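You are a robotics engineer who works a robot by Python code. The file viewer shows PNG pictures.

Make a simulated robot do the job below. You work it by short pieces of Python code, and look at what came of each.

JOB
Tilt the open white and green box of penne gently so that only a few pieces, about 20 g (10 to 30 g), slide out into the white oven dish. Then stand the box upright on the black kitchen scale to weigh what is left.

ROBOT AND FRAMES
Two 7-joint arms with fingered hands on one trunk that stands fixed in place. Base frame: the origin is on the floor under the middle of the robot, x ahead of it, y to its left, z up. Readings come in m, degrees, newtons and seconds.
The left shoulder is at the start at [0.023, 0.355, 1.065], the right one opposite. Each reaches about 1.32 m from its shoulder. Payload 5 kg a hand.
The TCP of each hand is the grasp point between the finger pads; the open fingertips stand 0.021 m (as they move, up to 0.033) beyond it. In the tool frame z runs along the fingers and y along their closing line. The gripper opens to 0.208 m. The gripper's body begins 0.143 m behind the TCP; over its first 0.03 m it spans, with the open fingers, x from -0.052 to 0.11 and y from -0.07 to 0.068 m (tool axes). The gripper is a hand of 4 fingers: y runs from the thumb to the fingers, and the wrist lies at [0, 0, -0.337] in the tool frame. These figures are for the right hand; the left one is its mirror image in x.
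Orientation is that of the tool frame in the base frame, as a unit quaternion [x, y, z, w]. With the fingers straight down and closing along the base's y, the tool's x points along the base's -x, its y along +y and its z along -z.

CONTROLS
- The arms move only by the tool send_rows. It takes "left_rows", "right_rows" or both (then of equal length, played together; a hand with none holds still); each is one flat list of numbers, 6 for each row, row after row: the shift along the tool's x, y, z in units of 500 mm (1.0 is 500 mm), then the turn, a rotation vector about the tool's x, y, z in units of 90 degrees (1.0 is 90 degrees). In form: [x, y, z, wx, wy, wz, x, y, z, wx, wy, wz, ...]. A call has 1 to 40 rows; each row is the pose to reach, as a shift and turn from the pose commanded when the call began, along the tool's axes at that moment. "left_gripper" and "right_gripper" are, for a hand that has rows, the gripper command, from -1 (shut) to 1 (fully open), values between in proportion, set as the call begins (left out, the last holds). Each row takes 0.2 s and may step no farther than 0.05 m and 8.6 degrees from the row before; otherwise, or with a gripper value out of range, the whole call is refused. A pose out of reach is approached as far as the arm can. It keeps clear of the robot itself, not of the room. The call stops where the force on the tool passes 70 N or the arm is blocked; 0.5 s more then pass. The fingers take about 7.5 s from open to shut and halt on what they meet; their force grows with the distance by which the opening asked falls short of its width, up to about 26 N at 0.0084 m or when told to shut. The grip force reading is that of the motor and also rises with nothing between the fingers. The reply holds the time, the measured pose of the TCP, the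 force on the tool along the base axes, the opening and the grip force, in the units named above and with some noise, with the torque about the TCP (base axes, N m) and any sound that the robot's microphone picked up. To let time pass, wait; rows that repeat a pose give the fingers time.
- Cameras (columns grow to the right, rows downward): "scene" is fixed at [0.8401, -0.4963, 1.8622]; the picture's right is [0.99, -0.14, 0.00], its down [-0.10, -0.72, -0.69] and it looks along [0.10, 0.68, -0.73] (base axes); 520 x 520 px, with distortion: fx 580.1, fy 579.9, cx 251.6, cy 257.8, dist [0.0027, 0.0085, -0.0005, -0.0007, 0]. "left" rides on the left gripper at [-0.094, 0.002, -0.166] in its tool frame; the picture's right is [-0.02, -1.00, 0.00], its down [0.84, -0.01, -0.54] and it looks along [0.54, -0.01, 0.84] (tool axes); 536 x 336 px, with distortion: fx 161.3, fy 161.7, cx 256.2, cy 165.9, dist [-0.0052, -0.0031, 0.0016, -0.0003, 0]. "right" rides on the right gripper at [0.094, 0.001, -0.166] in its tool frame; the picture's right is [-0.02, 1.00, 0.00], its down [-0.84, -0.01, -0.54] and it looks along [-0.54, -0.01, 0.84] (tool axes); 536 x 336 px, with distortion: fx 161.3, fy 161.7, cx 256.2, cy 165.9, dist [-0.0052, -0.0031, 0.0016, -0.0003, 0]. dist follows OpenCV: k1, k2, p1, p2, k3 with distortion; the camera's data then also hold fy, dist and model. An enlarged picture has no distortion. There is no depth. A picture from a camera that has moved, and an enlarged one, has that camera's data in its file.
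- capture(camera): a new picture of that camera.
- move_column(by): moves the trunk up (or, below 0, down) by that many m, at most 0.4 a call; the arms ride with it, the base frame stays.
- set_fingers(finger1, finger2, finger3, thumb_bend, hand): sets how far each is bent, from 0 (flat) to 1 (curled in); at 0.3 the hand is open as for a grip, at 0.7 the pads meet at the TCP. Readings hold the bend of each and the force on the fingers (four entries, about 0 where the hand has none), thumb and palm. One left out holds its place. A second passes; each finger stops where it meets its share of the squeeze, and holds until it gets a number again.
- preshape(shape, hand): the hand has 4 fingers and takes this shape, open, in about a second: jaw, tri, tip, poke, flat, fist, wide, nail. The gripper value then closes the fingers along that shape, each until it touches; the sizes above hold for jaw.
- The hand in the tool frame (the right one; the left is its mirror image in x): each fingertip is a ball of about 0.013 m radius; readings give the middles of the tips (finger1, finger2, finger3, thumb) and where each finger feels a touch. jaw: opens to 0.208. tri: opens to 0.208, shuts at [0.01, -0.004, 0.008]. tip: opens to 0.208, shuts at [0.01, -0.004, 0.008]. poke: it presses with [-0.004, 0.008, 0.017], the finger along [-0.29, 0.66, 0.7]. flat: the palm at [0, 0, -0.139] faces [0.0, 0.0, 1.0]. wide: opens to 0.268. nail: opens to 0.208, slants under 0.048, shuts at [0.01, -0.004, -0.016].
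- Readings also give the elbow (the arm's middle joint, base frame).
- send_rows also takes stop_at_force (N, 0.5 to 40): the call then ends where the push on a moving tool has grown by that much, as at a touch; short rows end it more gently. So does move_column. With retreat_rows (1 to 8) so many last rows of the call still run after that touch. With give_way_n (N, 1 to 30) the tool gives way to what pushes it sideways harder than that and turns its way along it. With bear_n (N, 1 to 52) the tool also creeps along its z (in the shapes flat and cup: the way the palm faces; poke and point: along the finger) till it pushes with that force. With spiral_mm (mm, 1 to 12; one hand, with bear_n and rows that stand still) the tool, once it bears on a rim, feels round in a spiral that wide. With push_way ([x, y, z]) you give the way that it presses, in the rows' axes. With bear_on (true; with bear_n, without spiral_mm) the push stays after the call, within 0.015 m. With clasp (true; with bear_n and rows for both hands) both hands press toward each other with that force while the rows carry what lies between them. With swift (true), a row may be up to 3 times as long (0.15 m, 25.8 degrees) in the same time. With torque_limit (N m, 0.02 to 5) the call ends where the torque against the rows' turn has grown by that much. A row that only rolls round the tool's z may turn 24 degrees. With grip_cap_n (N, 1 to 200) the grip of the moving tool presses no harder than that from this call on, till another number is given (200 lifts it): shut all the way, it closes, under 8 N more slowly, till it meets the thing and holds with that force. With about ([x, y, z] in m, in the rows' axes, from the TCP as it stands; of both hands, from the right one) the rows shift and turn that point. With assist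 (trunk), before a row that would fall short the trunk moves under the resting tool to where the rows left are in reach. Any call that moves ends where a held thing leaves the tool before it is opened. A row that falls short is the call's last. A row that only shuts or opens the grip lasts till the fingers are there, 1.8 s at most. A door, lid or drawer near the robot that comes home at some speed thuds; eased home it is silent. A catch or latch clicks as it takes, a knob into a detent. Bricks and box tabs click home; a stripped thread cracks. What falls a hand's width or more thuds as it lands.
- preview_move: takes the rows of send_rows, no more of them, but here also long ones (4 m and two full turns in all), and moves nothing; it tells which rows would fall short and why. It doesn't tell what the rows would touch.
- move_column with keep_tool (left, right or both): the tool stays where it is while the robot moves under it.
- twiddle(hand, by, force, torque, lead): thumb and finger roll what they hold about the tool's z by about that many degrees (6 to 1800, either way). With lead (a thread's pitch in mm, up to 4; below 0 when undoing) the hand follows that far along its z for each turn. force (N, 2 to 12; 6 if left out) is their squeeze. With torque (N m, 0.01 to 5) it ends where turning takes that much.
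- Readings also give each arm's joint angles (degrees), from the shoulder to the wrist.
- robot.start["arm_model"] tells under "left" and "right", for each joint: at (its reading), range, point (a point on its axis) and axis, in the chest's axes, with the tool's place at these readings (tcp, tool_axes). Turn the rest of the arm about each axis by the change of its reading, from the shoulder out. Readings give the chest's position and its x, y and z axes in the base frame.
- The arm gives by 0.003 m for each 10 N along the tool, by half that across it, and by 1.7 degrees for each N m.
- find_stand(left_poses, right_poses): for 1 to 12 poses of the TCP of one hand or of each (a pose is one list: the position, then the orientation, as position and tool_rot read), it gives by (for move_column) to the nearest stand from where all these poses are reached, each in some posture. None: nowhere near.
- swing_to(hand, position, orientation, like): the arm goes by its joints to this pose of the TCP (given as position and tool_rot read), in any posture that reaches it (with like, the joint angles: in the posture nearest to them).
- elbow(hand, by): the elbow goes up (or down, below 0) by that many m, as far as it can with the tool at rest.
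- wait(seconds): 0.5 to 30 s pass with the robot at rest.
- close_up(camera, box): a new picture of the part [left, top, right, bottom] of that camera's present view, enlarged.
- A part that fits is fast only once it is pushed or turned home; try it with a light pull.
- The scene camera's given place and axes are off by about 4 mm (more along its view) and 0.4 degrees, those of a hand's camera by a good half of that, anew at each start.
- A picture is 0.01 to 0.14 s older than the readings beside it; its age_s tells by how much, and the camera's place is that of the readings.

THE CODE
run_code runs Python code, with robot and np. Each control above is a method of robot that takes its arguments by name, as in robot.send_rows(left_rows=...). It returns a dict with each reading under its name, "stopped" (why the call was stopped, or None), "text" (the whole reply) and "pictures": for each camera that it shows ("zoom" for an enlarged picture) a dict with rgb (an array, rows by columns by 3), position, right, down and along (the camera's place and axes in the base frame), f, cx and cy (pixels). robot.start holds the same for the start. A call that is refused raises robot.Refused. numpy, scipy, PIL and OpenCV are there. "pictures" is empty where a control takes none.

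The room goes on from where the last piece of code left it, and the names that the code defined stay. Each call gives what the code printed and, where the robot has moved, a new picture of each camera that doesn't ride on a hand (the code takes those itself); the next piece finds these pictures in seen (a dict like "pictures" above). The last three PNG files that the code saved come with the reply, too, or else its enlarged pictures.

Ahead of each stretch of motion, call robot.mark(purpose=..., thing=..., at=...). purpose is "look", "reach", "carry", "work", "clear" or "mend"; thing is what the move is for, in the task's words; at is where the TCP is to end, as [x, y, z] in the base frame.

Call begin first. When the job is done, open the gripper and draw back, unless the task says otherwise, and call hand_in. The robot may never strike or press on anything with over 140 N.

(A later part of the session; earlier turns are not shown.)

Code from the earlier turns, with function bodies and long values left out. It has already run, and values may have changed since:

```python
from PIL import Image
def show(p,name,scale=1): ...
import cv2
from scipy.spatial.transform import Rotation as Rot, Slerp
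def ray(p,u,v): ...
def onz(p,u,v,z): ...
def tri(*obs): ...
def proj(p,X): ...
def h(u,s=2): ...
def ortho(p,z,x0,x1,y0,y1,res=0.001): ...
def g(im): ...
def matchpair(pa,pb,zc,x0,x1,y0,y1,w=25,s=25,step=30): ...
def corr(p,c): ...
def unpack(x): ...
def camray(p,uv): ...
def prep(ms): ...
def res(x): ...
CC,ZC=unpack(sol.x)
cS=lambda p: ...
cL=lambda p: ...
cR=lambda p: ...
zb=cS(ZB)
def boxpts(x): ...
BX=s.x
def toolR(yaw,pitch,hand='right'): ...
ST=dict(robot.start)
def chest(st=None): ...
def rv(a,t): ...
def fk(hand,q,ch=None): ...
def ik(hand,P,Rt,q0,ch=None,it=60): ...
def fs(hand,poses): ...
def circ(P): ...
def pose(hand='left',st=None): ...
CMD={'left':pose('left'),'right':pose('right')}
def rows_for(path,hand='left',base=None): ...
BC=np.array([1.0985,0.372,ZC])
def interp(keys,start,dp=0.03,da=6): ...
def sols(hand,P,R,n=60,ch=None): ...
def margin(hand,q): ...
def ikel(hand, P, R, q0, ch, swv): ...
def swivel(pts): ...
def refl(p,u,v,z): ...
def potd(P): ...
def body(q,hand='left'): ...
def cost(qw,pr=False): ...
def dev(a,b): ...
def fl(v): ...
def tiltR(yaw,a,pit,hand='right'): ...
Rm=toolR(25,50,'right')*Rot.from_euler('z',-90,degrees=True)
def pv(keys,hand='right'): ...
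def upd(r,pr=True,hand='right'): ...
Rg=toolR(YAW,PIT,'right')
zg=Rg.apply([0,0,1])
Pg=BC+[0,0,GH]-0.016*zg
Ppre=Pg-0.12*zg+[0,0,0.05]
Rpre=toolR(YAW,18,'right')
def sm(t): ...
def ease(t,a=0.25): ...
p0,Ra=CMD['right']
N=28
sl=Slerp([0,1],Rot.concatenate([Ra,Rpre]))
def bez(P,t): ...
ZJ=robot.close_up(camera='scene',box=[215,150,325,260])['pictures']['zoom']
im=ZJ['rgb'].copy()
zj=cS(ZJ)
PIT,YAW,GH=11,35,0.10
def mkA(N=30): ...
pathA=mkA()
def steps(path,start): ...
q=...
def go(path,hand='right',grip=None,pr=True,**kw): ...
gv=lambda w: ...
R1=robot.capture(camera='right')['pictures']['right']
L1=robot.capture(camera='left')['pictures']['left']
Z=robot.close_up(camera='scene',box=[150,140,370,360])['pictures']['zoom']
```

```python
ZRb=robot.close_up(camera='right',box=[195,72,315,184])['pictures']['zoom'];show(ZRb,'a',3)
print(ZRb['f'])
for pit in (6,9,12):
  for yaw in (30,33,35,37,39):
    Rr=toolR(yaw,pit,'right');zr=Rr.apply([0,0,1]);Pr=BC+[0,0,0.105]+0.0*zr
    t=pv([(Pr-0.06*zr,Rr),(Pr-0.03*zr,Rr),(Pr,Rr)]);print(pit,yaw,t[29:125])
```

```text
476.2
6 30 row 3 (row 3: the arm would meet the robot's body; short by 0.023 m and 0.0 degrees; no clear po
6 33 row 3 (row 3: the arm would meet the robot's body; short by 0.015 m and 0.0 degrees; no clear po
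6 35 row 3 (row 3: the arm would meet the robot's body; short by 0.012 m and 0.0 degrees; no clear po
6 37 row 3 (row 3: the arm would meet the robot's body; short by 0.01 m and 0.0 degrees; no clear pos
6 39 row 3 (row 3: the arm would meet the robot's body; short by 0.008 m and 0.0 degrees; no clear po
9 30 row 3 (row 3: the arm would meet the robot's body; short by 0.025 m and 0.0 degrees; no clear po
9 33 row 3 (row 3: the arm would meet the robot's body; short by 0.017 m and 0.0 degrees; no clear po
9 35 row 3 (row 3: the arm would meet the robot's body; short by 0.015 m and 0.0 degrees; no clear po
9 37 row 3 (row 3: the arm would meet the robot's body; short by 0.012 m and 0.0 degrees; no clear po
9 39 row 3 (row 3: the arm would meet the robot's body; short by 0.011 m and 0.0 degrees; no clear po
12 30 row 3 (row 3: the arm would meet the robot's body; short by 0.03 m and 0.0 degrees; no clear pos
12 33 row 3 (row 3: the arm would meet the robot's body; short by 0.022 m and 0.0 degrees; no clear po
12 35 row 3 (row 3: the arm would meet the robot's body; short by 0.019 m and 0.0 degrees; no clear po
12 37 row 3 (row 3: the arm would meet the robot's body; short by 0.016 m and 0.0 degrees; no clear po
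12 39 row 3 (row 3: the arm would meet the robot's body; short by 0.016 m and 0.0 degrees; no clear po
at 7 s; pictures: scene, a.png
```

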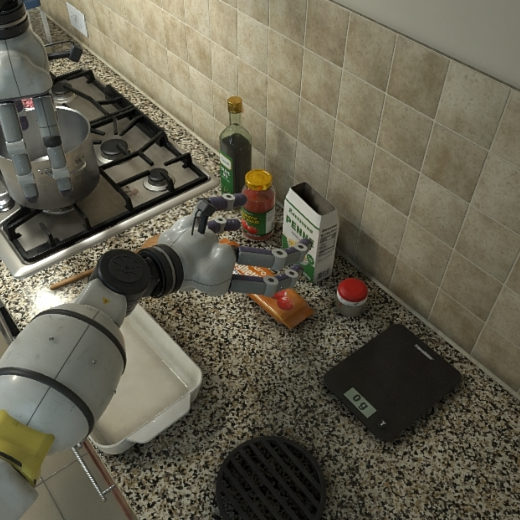

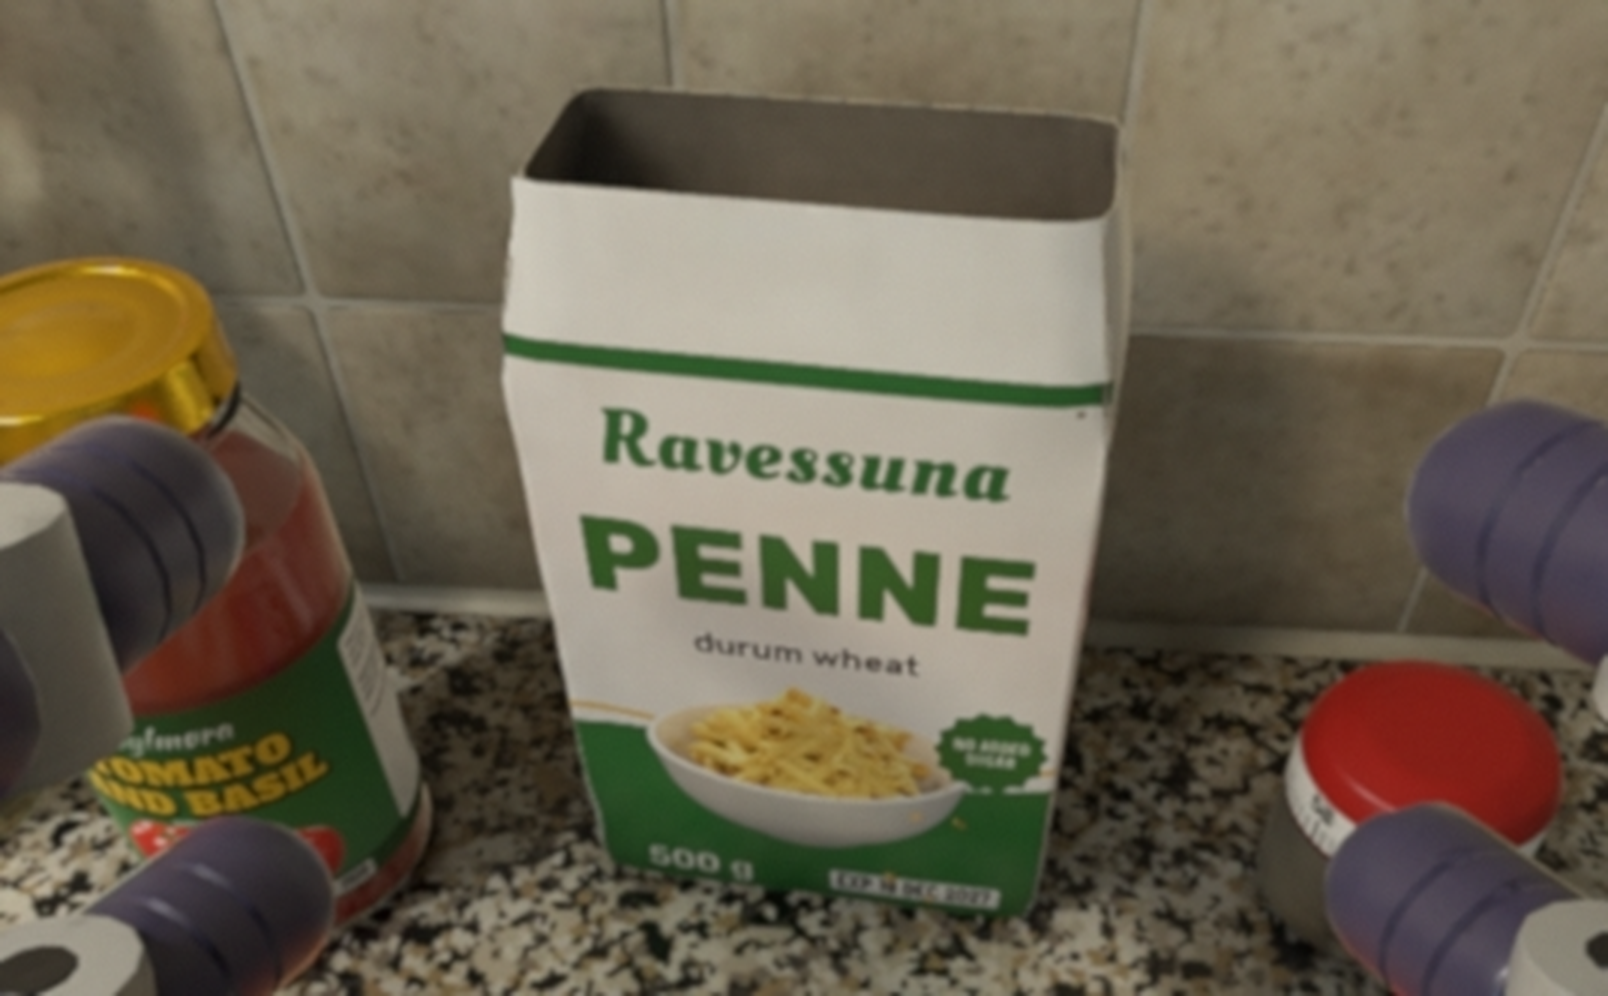

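```python
zrb=cR(ZRb)
feat={'top FL':((307,90),(514,177)),'top FR':((608,364),(1104,219)),'top BR':((758,296),(1122,120)),'top BL':((450,30),(582,86)),
'P top':((277,351),(580,515)),'E bot':((532,677),(1029,636)),'stripe L':((265,192),(504,344)),'stripe R':((590,495),(1104,395)),'dot':((573,499),(1081,414)),
'green L':((234,531),(576,720)),'green R':((545,858),(1050,793)),'exp':((502,988),(998,909)),'botR':((527,1022),(1027,919)),'botL':((229,712),(610,868))}
FT={}
n25=np.array([np.cos(BX[2]),np.sin(BX[2]),0]);w25=np.array([-n25[1],n25[0],0])
for k,(a,b) in feat.items():
    x,e=tri((zb,h(a[0]),h(a[1])),(zrb,h(b[0],3),h(b[1],3)));FT[k]=x;print(k,x,e,'n,w,h',np.array([(x-BC)@n25,(x-BC)@w25,x[2]-ZC]))
for a,b in(('top FL','top FR'),('P top','E bot'),('stripe L','stripe R'),('green L','green R')):
    d=FT[a]-FT[b];print(np.degrees(np.arctan2(-d[0],d[1])))
print('jar lid',tri((cS(ZJ),206,124),(cR(R1),h(342),h(217))))
```

```text
top FL [1.0569 0.4072 1.111 ] [0.001, 0.001] n,w,h [-0.0228  0.0495  0.1968]
top FR [1.1015 0.3157 1.1093] [0.0015, 0.0015] n,w,h [-0.0211 -0.0523  0.1952]
top BR [1.1364 0.3307 1.1094] [0.001, 0.001] n,w,h [ 0.0168 -0.0535  0.1953]
top BL [1.0912 0.4219 1.1111] [0.0006, 0.0006] n,w,h [0.0145 0.0483 0.1969]
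P top [1.053  0.4017 1.0426] [0.0014, 0.0014] n,w,h [-0.0286  0.0462  0.1285]
E bot [1.0937 0.3158 1.021 ] [0.002, 0.002] n,w,h [-0.0281 -0.0488  0.1068]
stripe L [1.0499 0.4106 1.081 ] [0.0012, 0.0012] n,w,h [-0.0277  0.0555  0.1668]
stripe R [1.0994 0.3099 1.0788] [0.0017, 0.0017] n,w,h [-0.0255 -0.0566  0.1647]
dot [1.0968 0.3127 1.0753] [0.0016, 0.0016] n,w,h [-0.0267 -0.053   0.1612]
green L [1.0482 0.4112 0.9797] [0.0016, 0.0016] n,w,h [-0.029   0.0568  0.0655]
green R [1.099  0.3079 0.9712] [0.0016, 0.0016] n,w,h [-0.0266 -0.0583  0.057 ]
exp [1.0957 0.3157 0.9211] [0.0025, 0.0025] n,w,h [-0.0264 -0.0498  0.007 ]
botR [1.1005 0.3091 0.9162] [0.0026, 0.0026] n,w,h [-0.0248 -0.0579  0.0021]
botL [1.0504 0.413  0.918 ] [0.0017, 0.0017] n,w,h [-0.0263  0.0575  0.0038]
25.998551075601526
25.358037068187585
26.172959604518834
26.197075707783178
jar lid (array([1.0048, 0.4844, 1.0843]), [0.0001, 0.0001])
at 7 s; pictures: none, as the robot has not moved
```

```python
BC2=BC-0.0025*n25-0.001*w25
S1=robot.capture(camera='scene')['pictures']['scene'];s1=cS(S1)
q=np.array(ST['right_joint angles']);p,R,pts,axs=fk('right',q);print(p,pts[3],pts[5])
im=cv2.resize(S1['rgb'],None,fx=2,fy=2,interpolation=cv2.INTER_CUBIC)
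a5=axs[4]
for sdist,rad in ((0,.05),(.1,.05),(.15,.07),(.22,.08),(.3,.08)):
    c=pts[5]-a5*sdist;o=c-s1['position'];sd=np.cross(o,a5);sd/=np.linalg.norm(sd)
    uv=proj(s1,np.array([c-sd*rad,c,c+sd*rad]))*2+.5
    for u in uv: cv2.circle(im,(int(u[0]),int(u[1])),4,(255,0,0),-1)
Image.fromarray(im).save('a.png')
DC=np.array([0.680,0.134]);dl=np.array([-0.53,0.848]);dw=np.array([0.848,0.53])
rim=np.array([[*(DC+a*dl+b*dw),0.975] for a in np.linspace(-.175,.175,36) for b in(-.108,.108)]+[[*(DC+a*dl+b*dw),0.975] for a in(-.175,-.15,.15,.175) for b in np.linspace(-.108,.108,22)])
def foreclear(q,ch=None):
    p,R,pts,axs=fk('right',q,ch);m=1
    for sd,rad in((0,.055),(.05,.05),(.1,.055),(.15,.072),(.19,.08),(.22,.08),(.26,.08),(.3,.08),(.34,.07)):
        m=min(m,np.linalg.norm(rim-(pts[5]-axs[4]*sd),axis=1).min()-rad)
    return m
for pit,gh in((7,.118),(8,.118),(9,.115)):
    Rr=toolR(34,pit,'right');Pr=BC2+[0,0,gh]-0.012*Rr.apply([0,0,1]);print(pit,pv([(Pr-0.05*Rr.apply([0,0,1]),Rr),(Pr,Rr)])[:120])
    for sw in(-70,-80,-90,-100):
        qq,e=ikel('right',Pr,Rr,q,None,sw);print('   ',sw,qq.round(1),fk('right',qq)[2][3],round(foreclear(qq),3))
print('now swivel',swivel(pts))
```

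```text
[0.9888 0.2952 1.0898] [ 0.5077 -0.3059  1.2168] [0.7261 0.1118 1.1948]
7 every row is in reach
    -70 [  95.8  -16.1 -101.3   38.3   22.8  -19.6  172. ] [ 0.5006 -0.1794  1.0999] 0.038
    -80 [ 94.6 -15.8 -98.3  38.4  22.2 -20.1 169.2] [ 0.5017 -0.1811  1.0921] 0.033
    -90 [ 91.3 -15.6 -89.7  38.4  21.2 -21.3 160.2] [ 0.5029 -0.1825  1.0702] 0.017
    -100 [ 88.1 -15.9 -81.1  38.4  19.7 -22.5 151.6] [ 0.502  -0.1808  1.0484] 0.002
8 every row is in reach
    -70 [  97.4  -16.5 -104.7   37.9   27.2  -19.   172. ] [ 0.4985 -0.1763  1.1111] 0.049
    -80 [ 94.9 -16.  -98.1  38.   26.3 -20.2 165.3] [ 0.501  -0.1796  1.0949] 0.037
    -90 [ 91.7 -15.8 -89.5  38.   24.8 -21.7 156.7] [ 0.5023 -0.1809  1.0734] 0.022
    -100 [ 88.5 -16.1 -80.9  38.   22.9 -23.  148.6] [ 0.5016 -0.1792  1.0518] 0.007
9 every row is in reach
    -70 [  98.2  -16.9 -106.6   37.6   31.1  -18.6  170.6] [ 0.4969 -0.1735  1.1168] 0.054
    -80 [ 95.1 -16.2 -98.   37.6  29.8 -20.3 161.9] [ 0.5003 -0.1779  1.0962] 0.039
    -90 [ 91.9 -16.  -89.4  37.6  28.  -21.9 153.8] [ 0.5017 -0.1792  1.075 ] 0.024
    -100 [ 88.7 -16.3 -80.8  37.6  25.7 -23.5 146.1] [ 0.5009 -0.1774  1.0537] 0.009
now swivel -69.65644376729954
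at 7 s; pictures: scene, a.png
```

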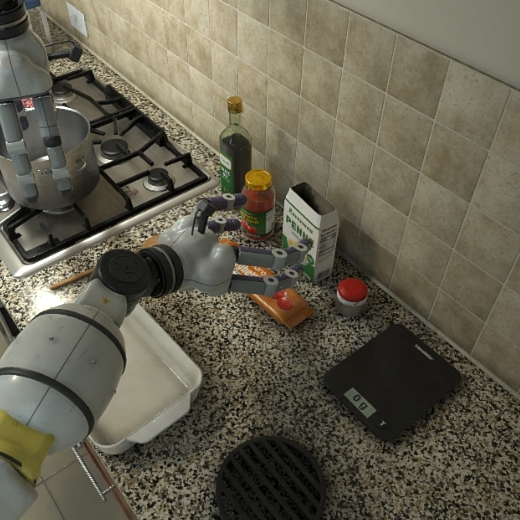

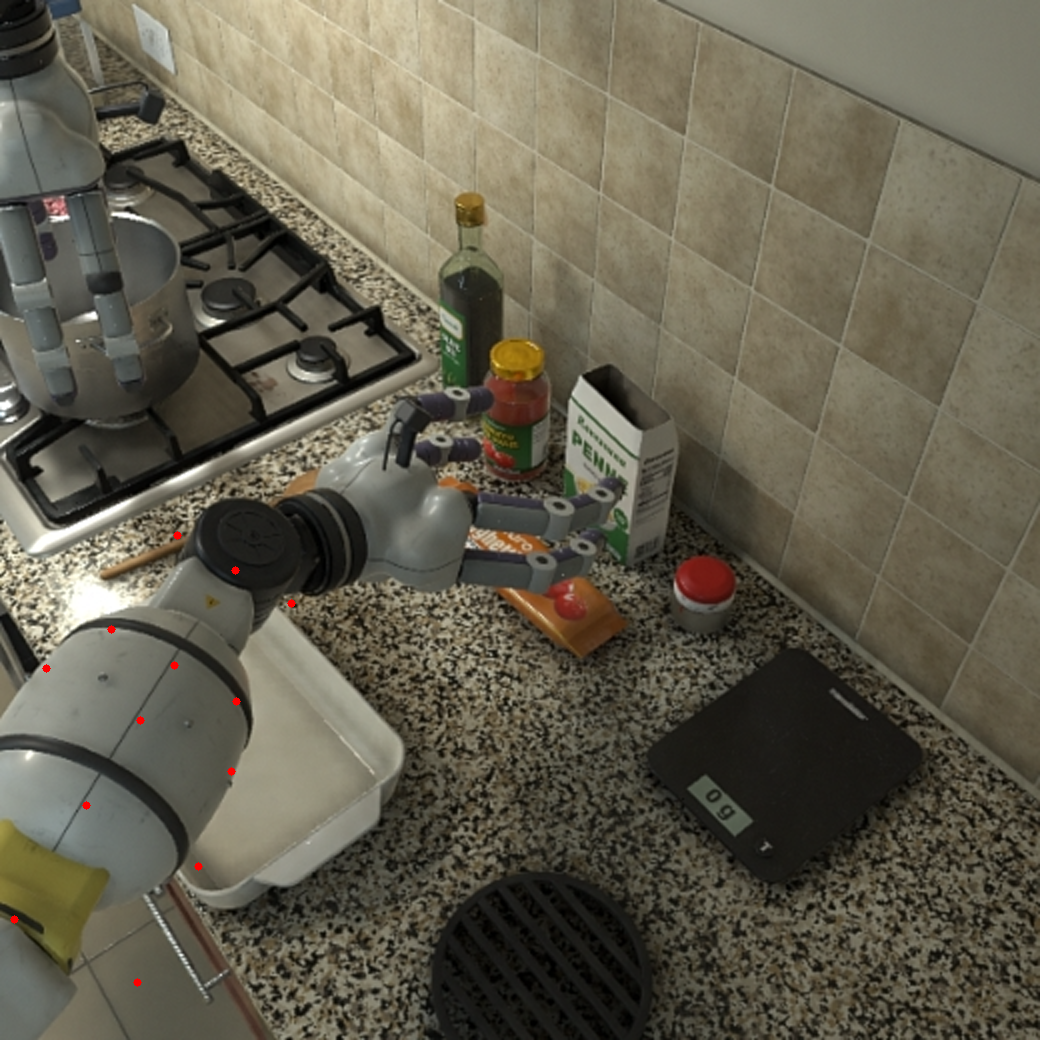

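```python
p,R=pose('right');zz=cS(Z);r1=cR(R1)
for nm,a,b in(('R distal',(706,503),(729,253)),('R mid',(612,532),(826,311)),('L distal',(372,267),(313,261))):
    x,e=tri((zz,h(a[0]),h(a[1])),(r1,h(b[0]),h(b[1])));print(nm,R.inv().apply(x-p),e)
# jar silhouette tangents
def tang(pp,u,v):
    o,d=ray(pp,u,v);nn=np.array([-d[1],d[0]]);nn/=np.linalg.norm(nn);return nn,nn@o[:2]
A=[];b=[]
for pp,u,v,sg in((zz,h(594),h(270),1),(zz,h(432),h(262),-1),(zrb,h(366,3),h(600,3),1),(zrb,h(325,3),h(500,3),1)):
    nn,c=tang(pp,u,v);A.append([*nn,-sg]);b.append(c)
print('jar',np.linalg.lstsq(np.array(A),np.array(b),rcond=None)[0])
r=upd(robot.wait(seconds=3));print(r['right_ft_force'],r['right_moment'])
```

```text
R distal [ 0.0438  0.0957 -0.0276] [0.0023, 0.0023]
R mid [ 0.0446  0.0949 -0.0809] [0.0014, 0.0014]
L distal [ 0.0492 -0.0819 -0.0403] [0.0001, 0.0001]
jar [1.0063 0.4897 0.0384]
stopped: None | time: 9.6 | right_position: [0.9911, 0.2963, 1.0891] | right_tool_rot: [0.772, 0.243, 0.56, -0.177] | right_ft_force: [-0.2, -0.5, 0.7] | right_mean force: [-0.12, 0.08, 0.09] | right_moment: [0.0, -0.01, 0.0] | right_finger_gap: 0.1452 | right_finger_force: 0.0 | right_shape: jaw | right_bend: [0.42, 0.42, 0.42, 0.42] | right_finger forces: [0.1, 0.1, 0.0, 0.0, 0.0, 0.0] | right_fingertips: [[0.0289, 0.0863, 0.0084], [-0.0288, 0.0858, 0.0076], [-0.029, -0.0877, 0.0084], [0.0291, -0.087, 0.0074]] | right_joint angles: [108.9, -1.5, -102.1, 67.9, 48.0, -33.9, 160.0] | right_elbow: [0.5079, -0.3044, 1.2154] | trunk travel left (down, up): [-0.443, 0.178] | chest position: [0.0022, -0.0003, 1.0657] | chest axes: [[0.9999, 0.0, -0.0137], [0.0, 1.0, 0.0], [0.0137, 0.0, 0.9999]]
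[-0.2, -0.5, 0.7] [0.0, -0.01, 0.0]
at 10 s; pictures: scene
```

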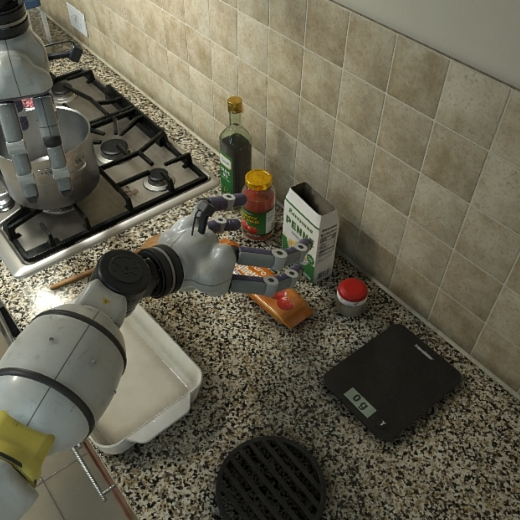

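```python
CMD['right']=(pose('right')[0],CMD['right'][1])
PIT,YAW,GH=8,34,0.116
Rg=toolR(YAW,PIT,'right');zg=Rg.apply([0,0,1]);Pg=BC2+[0,0,GH]-0.0105*zg
Pn=Pg-0.04*zg+[0,0,0.012]
p0,Ra=CMD['right'];sl=Slerp([0,1],Rot.concatenate([Ra,toolR(YAW,PIT+2,'right')]))
path=[(p0+(Pn-p0)*ease(k/7),sl(min(1,ease(k/7)))) for k in range(1,8)]
print(pv(path+[(Pg,Rg)]))
robot.mark(purpose='reach',thing='box of penne',at=fl(Pg))
r=go(path)
q=np.array(ST['right_joint angles']);print(foreclear(q),swivel(fk('right',q)[2]))
R2=robot.capture(camera='right')['pictures']['right'];show(R2,'R1',2)
Z=robot.close_up(camera='scene',box=[200,140,370,310])['pictures']['zoom'];show(Z,'a',2)
```

```text
every row is in reach
stopped: None | time: 11.6 | right_position: [1.0549, 0.3429, 1.0521] | right_tool_rot: [0.732, 0.226, 0.614, -0.187] | right_ft_force: [-0.3, 0.0, 0.8] | right_moment: [-0.04, 0.09, -0.01] | right_finger_gap: 0.1452 | right_finger_force: 0.1 | right_shape: jaw | right_bend: [0.42, 0.42, 0.42, 0.42] | right_finger forces: [0.0, 0.0, 0.0, 0.1, 0.1, 0.0] | right_fingertips: [[0.0289, 0.0863, 0.0084], [-0.0288, 0.0858, 0.0076], [-0.029, -0.0877, 0.0084], [0.0291, -0.087, 0.0074]] | right_joint angles: [90.3, -9.4, -82.6, 51.9, 25.2, -31.2, 150.7] | right_elbow: [0.5191, -0.2342, 1.0665] | right joints allow a turn about the tool's z of: [50.0, -100.0] | trunk travel left (down, up): [-0.443, 0.178] | chest position: [0.0038, 0.0008, 1.067] | chest axes: [[0.9999, 0.0, -0.0133], [0.0, 1.0, 0.0001], [0.0133, -0.0001, 0.9999]]
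err [-0.0003  0.0008  0.0029] [-0.2271 -0.0491  0.1346]
0.03176616934258028 -96.9974127455949
at 12 s; pictures: scene, R1.png, a.png
```

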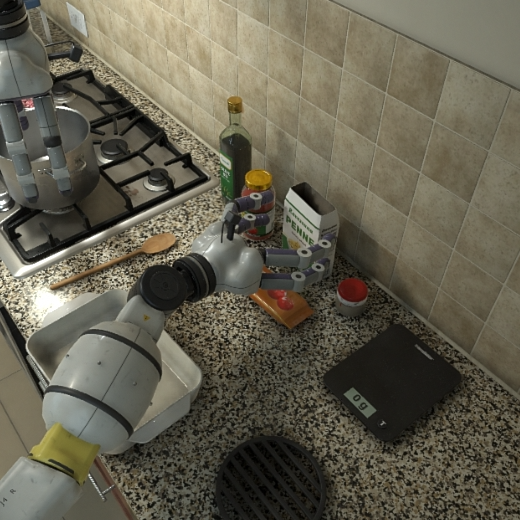

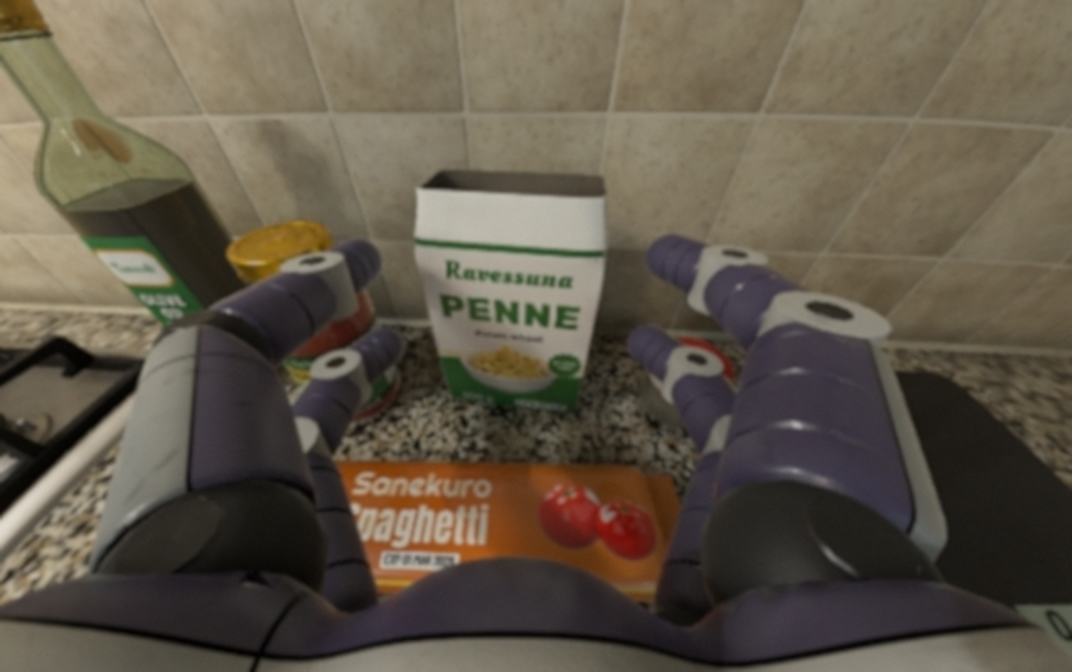

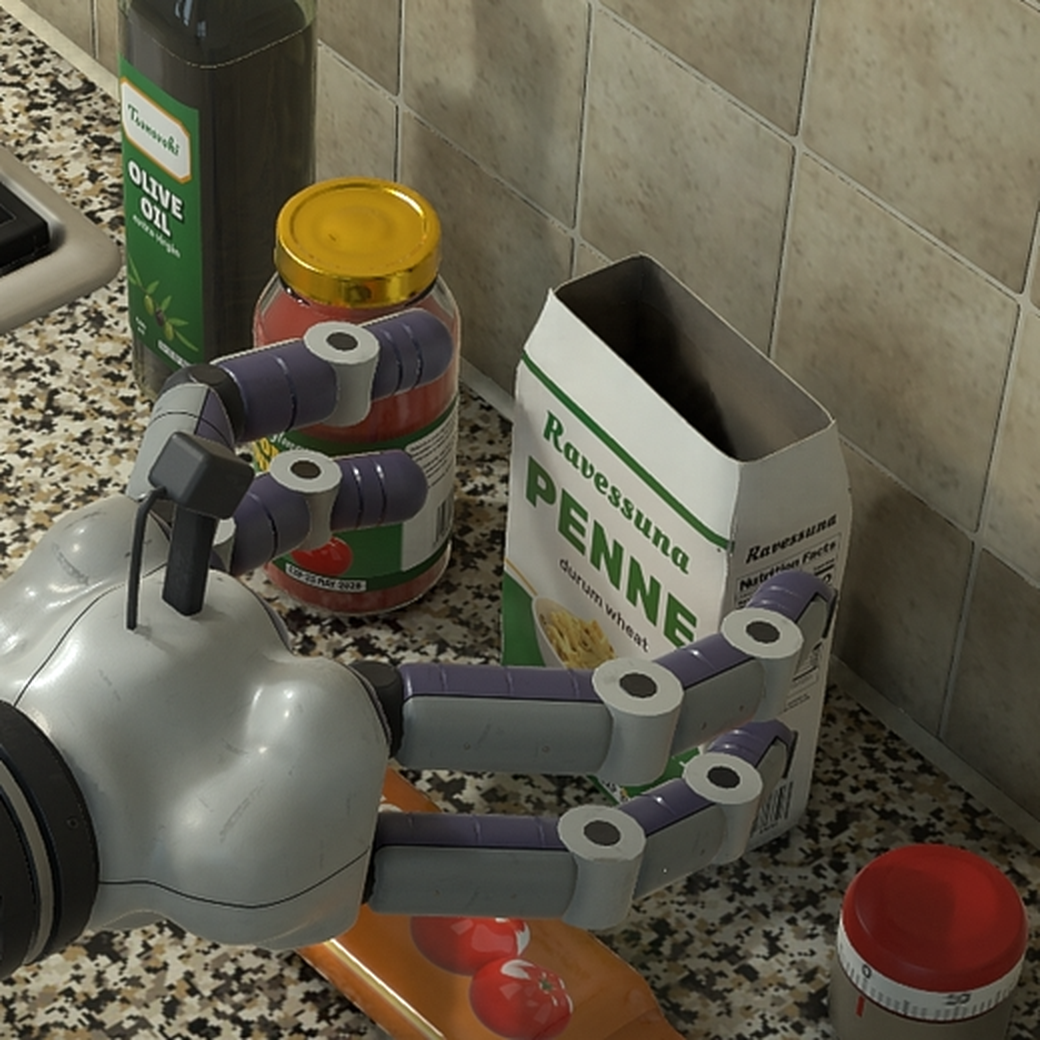

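```python
S1=robot.capture(camera='scene')['pictures']['scene'];s1=cS(S1)
ZD=robot.close_up(camera='scene',box=[0,250,230,480])['pictures']['zoom'];zd=cS(ZD)
im=cv2.resize(ZD['rgb'],None,fx=2,fy=2,interpolation=cv2.INTER_CUBIC)
for u in proj(zd,rim)*2+.5: cv2.circle(im,(int(u[0]),int(u[1])),2,(0,255,255),-1)
q=np.array(ST['right_joint angles']);p,R,pts,axs=fk('right',q)
prof=((0,.055),(.05,.04),(.1,.063),(.125,.071),(.15,.074),(.19,.076),(.22,.074),(.25,.066),(.28,.055),(.34,.055))
for sdist,rad in prof:
    c=pts[5]-axs[4]*sdist;o=c-s1['position'];sd=np.cross(o,axs[4]);sd/=np.linalg.norm(sd)
    for u in proj(zd,np.array([c-sd*rad,c+sd*rad]))*2+.5: cv2.circle(im,(int(u[0]),int(u[1])),4,(255,0,0),-1)
Image.fromarray(im).save('a.png')
def foreclear(q,ch=None):
    p,R,pts,axs=fk('right',q,ch)
    return min(np.linalg.norm(rim-(pts[5]-axs[4]*sd),axis=1).min()-rad for sd,rad in prof)
th=np.radians(26);nB=np.array([np.cos(th),np.sin(th),0]);wB=np.array([-nB[1],nB[0],0])
for pit,yaw,d in((8,34,.0105),(9,34,.011),(10,34,.012),(10,35,.011),(9,33,.012)):
    Rr=toolR(yaw,pit,'right');Pr=BC2+[0,0,.122]-d*Rr.apply([0,0,1]);print(pit,yaw,d,pv([(Pr,Rr)])[:120])
    tips=Rr.apply([[x,y,.008] for y in(-.072,.072) for x in(.029,-.029)])+Pr-BC2;print('   tips n',tips@nB,'h',tips[:,2])
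    for sw in(-90,-100,-110):
        qq,e=ikel('right',Pr,Rr,q,None,sw);print('   ',sw,qq.round(1),fk('right',qq)[2][3],round(foreclear(qq),3))
```

```text
8 34 0.0105 every row is in reach
   tips n [-0.0085 -0.0165  0.0116  0.0036] h [0.1511 0.0936 0.1511 0.0936]
    -90 [ 91.8 -15.7 -89.4  38.2  25.1 -21.8 156.5] [ 0.5042 -0.1806  1.0759] 0.037
    -100 [ 88.6 -16.  -80.8  38.2  23.2 -23.2 148.4] [ 0.5035 -0.1788  1.0543] 0.025
    -110 [ 85.4 -16.7 -72.2  38.2  20.9 -24.5 140.6] [ 0.5006 -0.1739  1.0332] 0.011
9 34 0.011 every row is in reach
   tips n [-0.0085 -0.0174  0.0116  0.0026] h [0.1511 0.0938 0.1511 0.0938]
    -90 [ 92.2 -15.8 -89.2  37.9  28.6 -22.3 153.3] [ 0.5038 -0.1796  1.0791] 0.042
    -100 [ 89.  -16.1 -80.6  37.9  26.2 -23.8 145.6] [ 0.5032 -0.1778  1.0576] 0.03
    -110 [ 85.8 -16.9 -72.   37.9  23.5 -25.2 138.2] [ 0.5005 -0.1729  1.0368] 0.016
10 34 0.012 every row is in reach
   tips n [-0.0089 -0.0189  0.0111  0.0011] h [0.1513 0.0941 0.1513 0.0941]
    -90 [ 92.6 -15.9 -89.   37.8  31.8 -22.9 150.3] [ 0.5036 -0.1793  1.0823] 0.047
    -100 [ 89.3 -16.2 -80.4  37.8  29.  -24.6 143.1] [ 0.5031 -0.1774  1.0609] 0.034
    -110 [ 86.2 -16.9 -71.7  37.8  25.8 -26.1 136.1] [ 0.5005 -0.1724  1.0401] 0.02
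10 35 0.011 every row is in reach
   tips n [-0.0092 -0.0192  0.0133  0.0034] h [0.1511 0.094  0.1511 0.094 ]
    -90 [ 92.5 -15.8 -89.   37.4  33.9 -21.5 148.1] [ 0.5039 -0.1804  1.0822] 0.045
    -100 [ 89.4 -16.  -80.3  37.4  31.3 -23.3 140.7] [ 0.5035 -0.1785  1.0611] 0.034
    -110 [ 86.3 -16.8 -71.7  37.4  28.3 -25.  133.6] [ 0.501  -0.1736  1.0407] 0.02
9 33 0.012 every row is in reach
   tips n [-0.0082 -0.0172  0.0094  0.0004] h [0.1513 0.094  0.1513 0.094 ]
    -90 [ 92.2 -16.  -89.2  38.4  26.8 -23.7 155.1] [ 0.5033 -0.1783  1.0792] 0.043
    -100 [ 88.9 -16.3 -80.6  38.4  24.2 -25.1 147.7] [ 0.5026 -0.1764  1.0574] 0.03
    -110 [ 85.7 -17.  -72.   38.3  21.3 -26.5 140.4] [ 0.4999 -0.1714  1.0363] 0.015
at 12 s; pictures: scene, a.png
```

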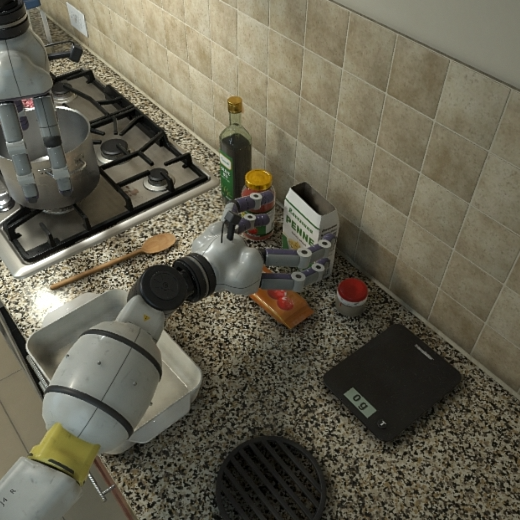

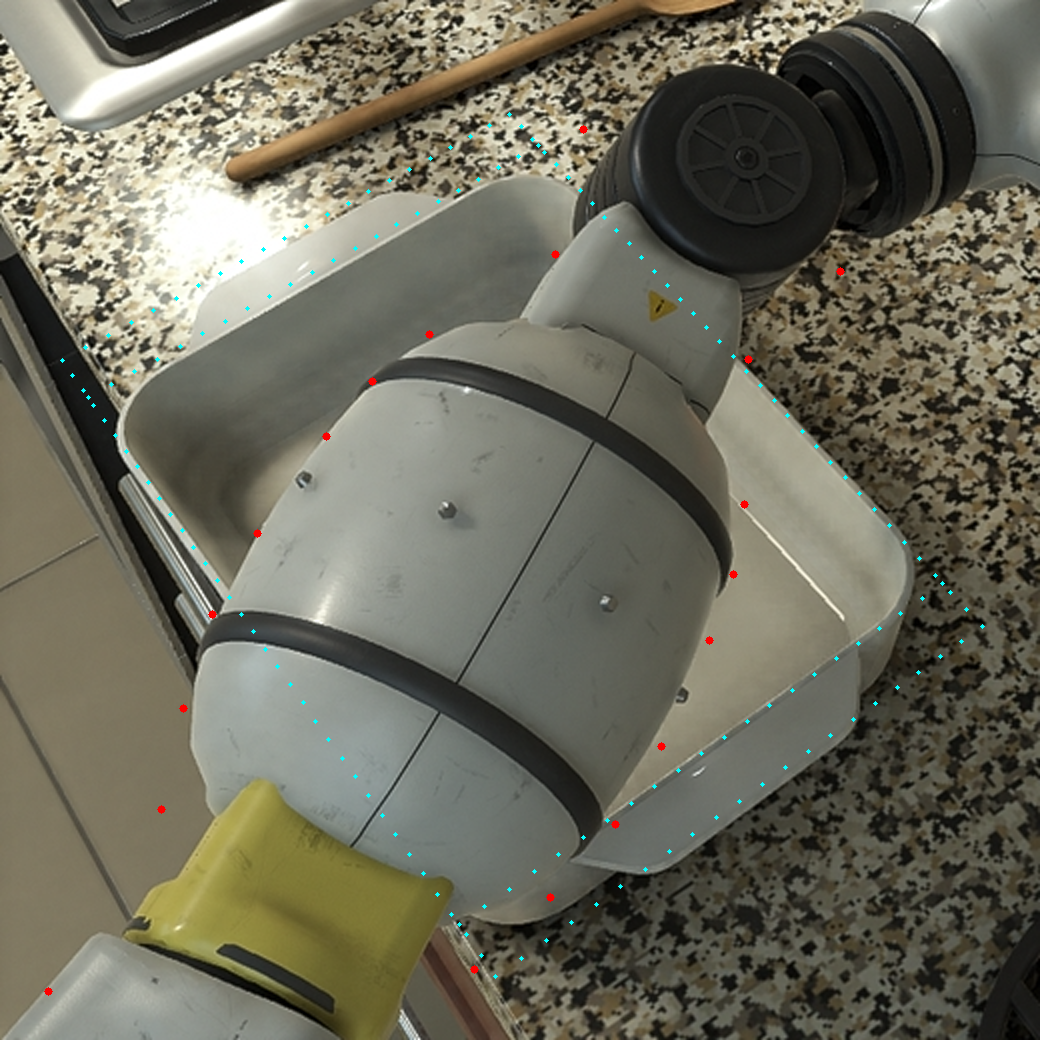

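```python
CMD['right']=(pose('right')[0],CMD['right'][1])
PIT,YAW,GH=9,33.5,0.120
Rg=toolR(YAW,PIT,'right');zg=Rg.apply([0,0,1]);Pg=BC2+[0,0,GH]-0.0100*zg
p0,Ra=CMD['right'];sl=Slerp([0,1],Rot.concatenate([Ra,Rg]))
path=[(p0+(Pg-p0)*ease(k/5),sl(min(1,ease(k/5)))) for k in range(1,6)]
print(pv(path))
robot.mark(purpose='reach',thing='box of penne',at=fl(Pg))
r=go(path)
q=np.array(ST['right_joint angles']);print(foreclear(q),swivel(fk('right',q)[2]))
p,R=pose('right');tips=R.apply([[x,y,.008] for y in(-.072,.072) for x in(.029,-.029)])+p-BC2;print('tips n',tips@nB,'w',tips@wB,'h',tips[:,2])
R2=robot.capture(camera='right')['pictures']['right'];show(R2,'R1',2)
Z=robot.close_up(camera='scene',box=[220,150,370,300])['pictures']['zoom'];show(Z,'a',2)
```

```text
every row is in reach
stopped: None | time: 13.1 | right_position: [1.0855, 0.3622, 1.0333] | right_tool_rot: [0.729, 0.221, 0.62, -0.188] | right_ft_force: [-0.1, 0.0, -0.2] | right_moment: [-0.08, 0.05, -0.01] | right_finger_gap: 0.1452 | right_finger_force: 0.0 | right_shape: jaw | right_bend: [0.42, 0.42, 0.42, 0.42] | right_finger forces: [0.0, 0.1, 0.0, 0.1, 0.1, 0.0] | right_fingertips: [[0.0289, 0.0863, 0.0084], [-0.0288, 0.0858, 0.0076], [-0.029, -0.0877, 0.0084], [0.0291, -0.087, 0.0074]] | right_joint angles: [89.3, -15.7, -82.2, 38.8, 25.7, -24.4, 147.9] | right_elbow: [0.504, -0.1805, 1.0616] | right joints allow a turn about the tool's z of: [0.0, -30.0] | trunk travel left (down, up): [-0.443, 0.178] | chest position: [0.0038, 0.0009, 1.067] | chest axes: [[0.9999, 0.0, -0.0133], [0.0, 1.0, 0.0], [0.0133, 0.0, 0.9999]]
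err [-0.0029 -0.0024 -0.0024] [-0.1286  0.2001  0.233 ]
0.029628384133517177 -98.23550542074139
tips n [-0.0107 -0.0199  0.0087 -0.0006] w [ 0.0709  0.0696 -0.0718 -0.0731] h [0.1465 0.0893 0.1465 0.0893]
at 13 s; pictures: scene, R1.png, a.png
```

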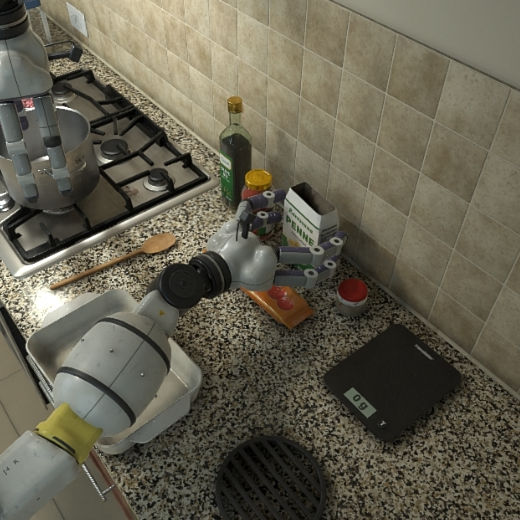

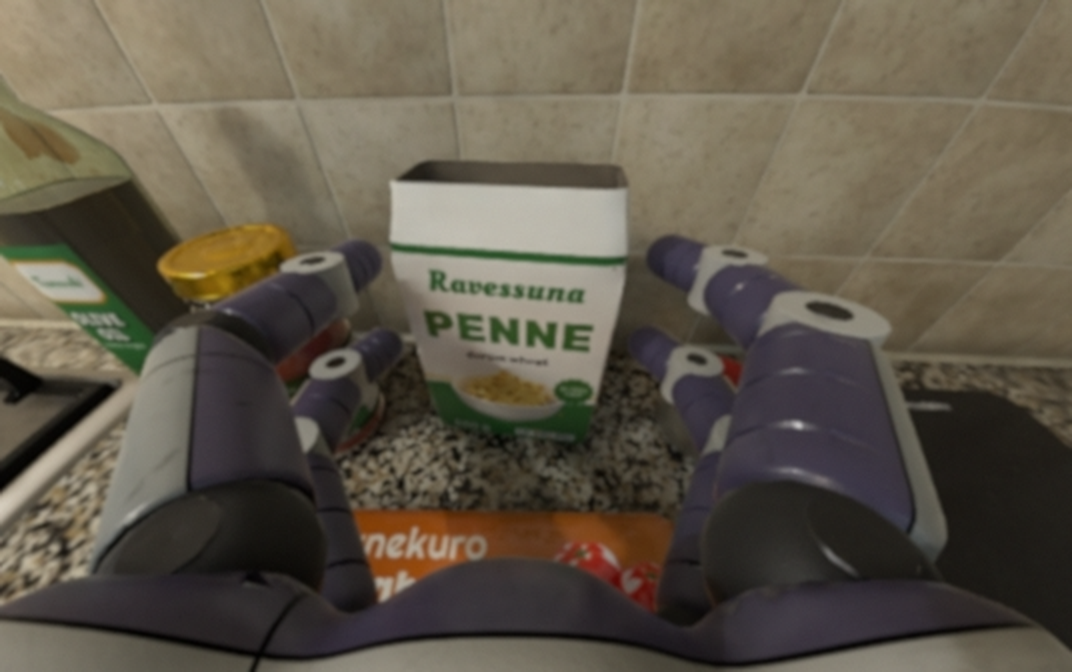

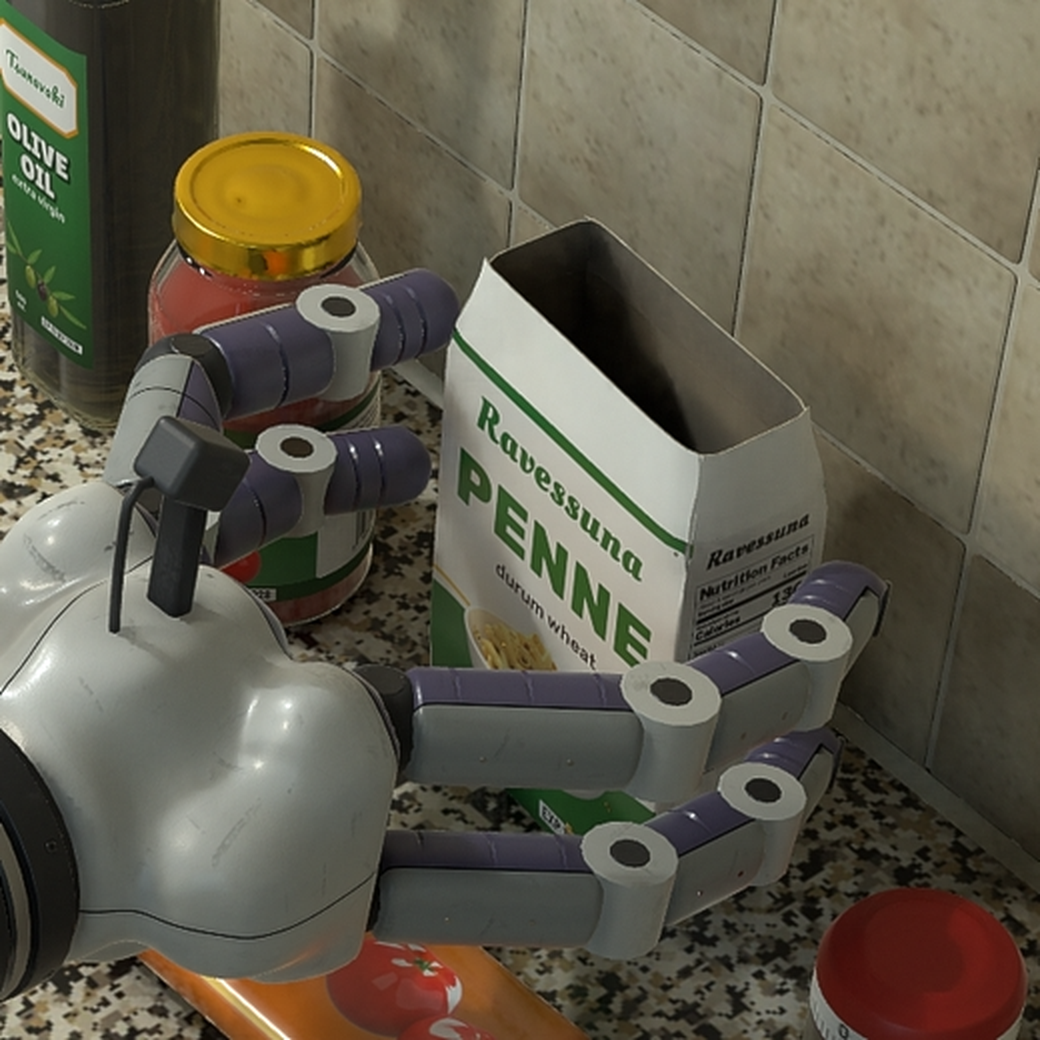

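```python
zz=cS(Z);r2=cR(R2)
for nm,a,b in(('LU',(425,303),(360,262)),('LL',(400,460),(386,347)),('RU',(845,598),(670,258)),('RL',(803,765),(647,345)),('stripeL',(453,337),(391,248)),('stripeR',(688,548),(622,262)),('Ptop',(462,450),(425,310))):
    x,e=tri((zz,h(a[0]),h(a[1])),(r2,h(b[0]),h(b[1])));print(nm,'tool',R.inv().apply(x-p),'box',np.array([(x-BC2)@nB,(x-BC2)@wB,x[2]-ZC]),e)
for pit,yaw,d in((9,33.5,.006),(7,33.5,.006),(7,33.5,.003),(7,33.5,0),(6,33.5,0),(6,35,0)):
    Rr=toolR(yaw,pit,'right');Pr=BC2+[0,0,.126]-d*Rr.apply([0,0,1]);t=robot.preview_move(right_rows=rows_for([(Pr,Rr)],'right'))['text'];print(pit,yaw,d,t)
    qq,e=ikel('right',Pr,Rr,q,None,-104);print('   ',qq.round(1),fk('right',qq)[2][3],round(foreclear(qq),3))
```

```text
LU tool [ 0.0338 -0.0876  0.0074] box [-0.0126  0.0863  0.1513] [0.0003, 0.0003]
LL tool [-0.0257 -0.0865  0.0084] box [-0.021   0.0841  0.0925] [0.0005, 0.0005]
RU tool [0.0333 0.0864 0.0068] box [ 0.0101 -0.0862  0.1509] [0.0008, 0.0008]
RL tool [-0.0288  0.0873  0.0091] box [ 0.0026 -0.0881  0.0893] [0.0022, 0.0022]
stripeL tool [ 0.047  -0.0589 -0.0131] box [-0.0268  0.0555  0.1677] [0.0018, 0.0018]
stripeR tool [ 0.0417  0.0502 -0.0235] box [-0.023  -0.0541  0.1641] [0.0015, 0.0015]
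Ptop tool [ 0.0097 -0.0496 -0.0089] box [-0.0273  0.0461  0.1302] [0.002, 0.002]
9 33.5 0.006 right hand would fall short: row 1 (row 1: the arm would meet the robot's body; short by 0.007 m and 0.0 degrees; no clear posture reaches the last pose from here; with assist the robot looks for a place from which the rows are in reach)
right fingertips at the last pose, as now bent (base frame): [[1.147, 0.3, 1.067], [1.14, 0.295, 1.01], [1.044, 0.439, 1.01], [1.052, 0.444, 1.067]]
    [ 88.1 -17.7 -76.9  35.5  25.7 -23.9 142. ] [ 0.4983 -0.1653  1.0533] 0.028
7 33.5 0.006 right hand would fall short: row 1 (row 1: the arm would meet the robot's body; short by 0.007 m and 2.0 degrees; no clear posture reaches the last pose from here; with assist the robot looks for a place from which the rows are in reach)
right fingertips at the last pose, as now bent (base frame): [[1.146, 0.299, 1.067], [1.14, 0.295, 1.01], [1.045, 0.439, 1.01], [1.051, 0.443, 1.067]]
    [ 87.3 -17.2 -77.4  36.5  19.7 -22.8 147.6] [ 0.4995 -0.1691  1.0461] 0.018
7 33.5 0.003 right hand would fall short: row 1 (row 1: the arm would meet the robot's body; short by 0.008 m and 2.0 degrees; no clear posture reaches the last pose from here; with assist the robot looks for a place from which the rows are in reach)
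right fingertips at the last pose, as now bent (base frame): [[1.149, 0.301, 1.067], [1.143, 0.297, 1.009], [1.047, 0.441, 1.009], [1.053, 0.445, 1.067]]
    [ 87.5 -17.9 -77.4  35.   20.3 -22.1 147. ] [ 0.4973 -0.1634  1.0474] 0.019
7 33.5 0 right hand would fall short: row 1 (row 1: the arm would meet the robot's body; short by 0.011 m and 2.0 degrees; no clear posture reaches the last pose from here; with assist the robot looks for a place from which the rows are in reach)
right fingertips at the last pose, as now bent (base frame): [[1.151, 0.302, 1.066], [1.145, 0.298, 1.009], [1.05, 0.443, 1.009], [1.056, 0.447, 1.067]]
    [ 87.6 -18.6 -77.3  33.4  20.9 -21.3 146.3] [ 0.4949 -0.1573  1.0488] 0.02
6 33.5 0 right hand would fall short: row 1 (row 1: the arm would meet the robot's body; short by 0.011 m and 3.0 degrees; no clear posture reaches the last pose from here; with assist the robot looks for a place from which the rows are in reach)
right fingertips at the last pose, as now bent (base frame): [[1.151, 0.302, 1.067], [1.146, 0.299, 1.009], [1.05, 0.443, 1.009], [1.055, 0.446, 1.067]]
    [ 87.2 -18.4 -77.5  33.8  17.6 -20.8 149.4] [ 0.4954 -0.1589  1.0454] 0.016
6 35 0 right hand would fall short: row 1 (row 1: the arm would meet the robot's body; short by 0.011 m and 3.0 degrees; no clear posture reaches the last pose from here; with assist the robot looks for a place from which the rows are in reach)
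right fingertips at the last pose, as now bent (base frame): [[1.153, 0.304, 1.067], [1.148, 0.3, 1.009], [1.048, 0.442, 1.009], [1.053, 0.445, 1.067]]
    [ 87.2 -17.9 -77.5  33.8  20.7 -19.  146.2] [ 0.4972 -0.1632  1.0454] 0.015
at 13 s; pictures: scene
```

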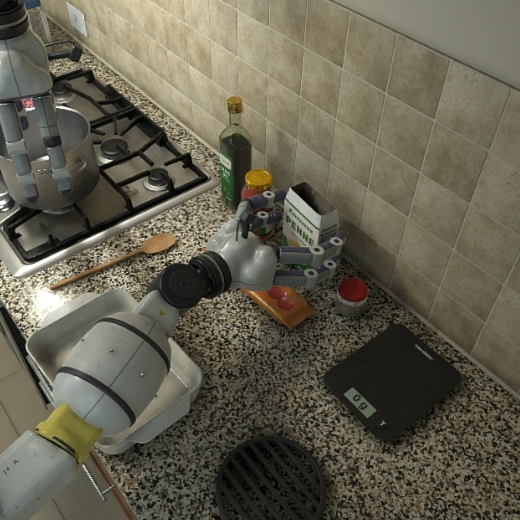

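```python
CMD['right']=(pose('right')[0],CMD['right'][1])
r=go([CMD['right']],grip=-1,grip_cap_n=15)
R2=robot.capture(camera='right')['pictures']['right'];show(R2,'R1',2)
Z=robot.close_up(camera='scene',box=[220,150,370,300])['pictures']['zoom'];show(Z,'a',2)
```

```text
stopped: None | time: 15.0 | right_position: [1.0859, 0.3622, 1.0328] | right_tool_rot: [0.729, 0.221, 0.62, -0.188] | right_ft_force: [0.6, 0.0, -0.4] | right_mean force: [0.31, 0.05, -0.16] | right_moment: [0.01, 0.01, 0.01] | right_finger_gap: 0.1153 | right_finger_force: 14.8 | right_shape: jaw | right_bend: [0.48, 0.49, 0.47, 0.48] | right_finger forces: [12.1, 11.6, 11.5, 0.0, 11.9, 0.0] | right_fingertips: [[0.0292, 0.0693, 0.0082], [-0.0293, 0.0685, 0.0076], [-0.0292, -0.0735, 0.0076], [0.0298, -0.0711, 0.0081]] | right_touch: [[0.0301, 0.06, 0.0103], [-0.0295, 0.0577, 0.0105], [-0.0305, -0.063, 0.0069], [0.0292, -0.0623, 0.0019]] | right_joint angles: [89.3, -15.8, -82.1, 38.7, 25.5, -24.5, 148.1] | right_elbow: [0.5041, -0.1821, 1.0571] | right joints allow a turn about the tool's z of: [0.0, -30.0] | trunk travel left (down, up): [-0.443, 0.178] | chest position: [0.0039, 0.0009, 1.0669] | chest axes: [[0.9999, 0.0, -0.0134], [0.0, 1.0, 0.0], [0.0134, 0.0, 0.9999]]
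err [ 0.0004  0.     -0.0005] [-0.1286  0.2001  0.233 ]
at 15 s; pictures: scene, R1.png, a.png
```

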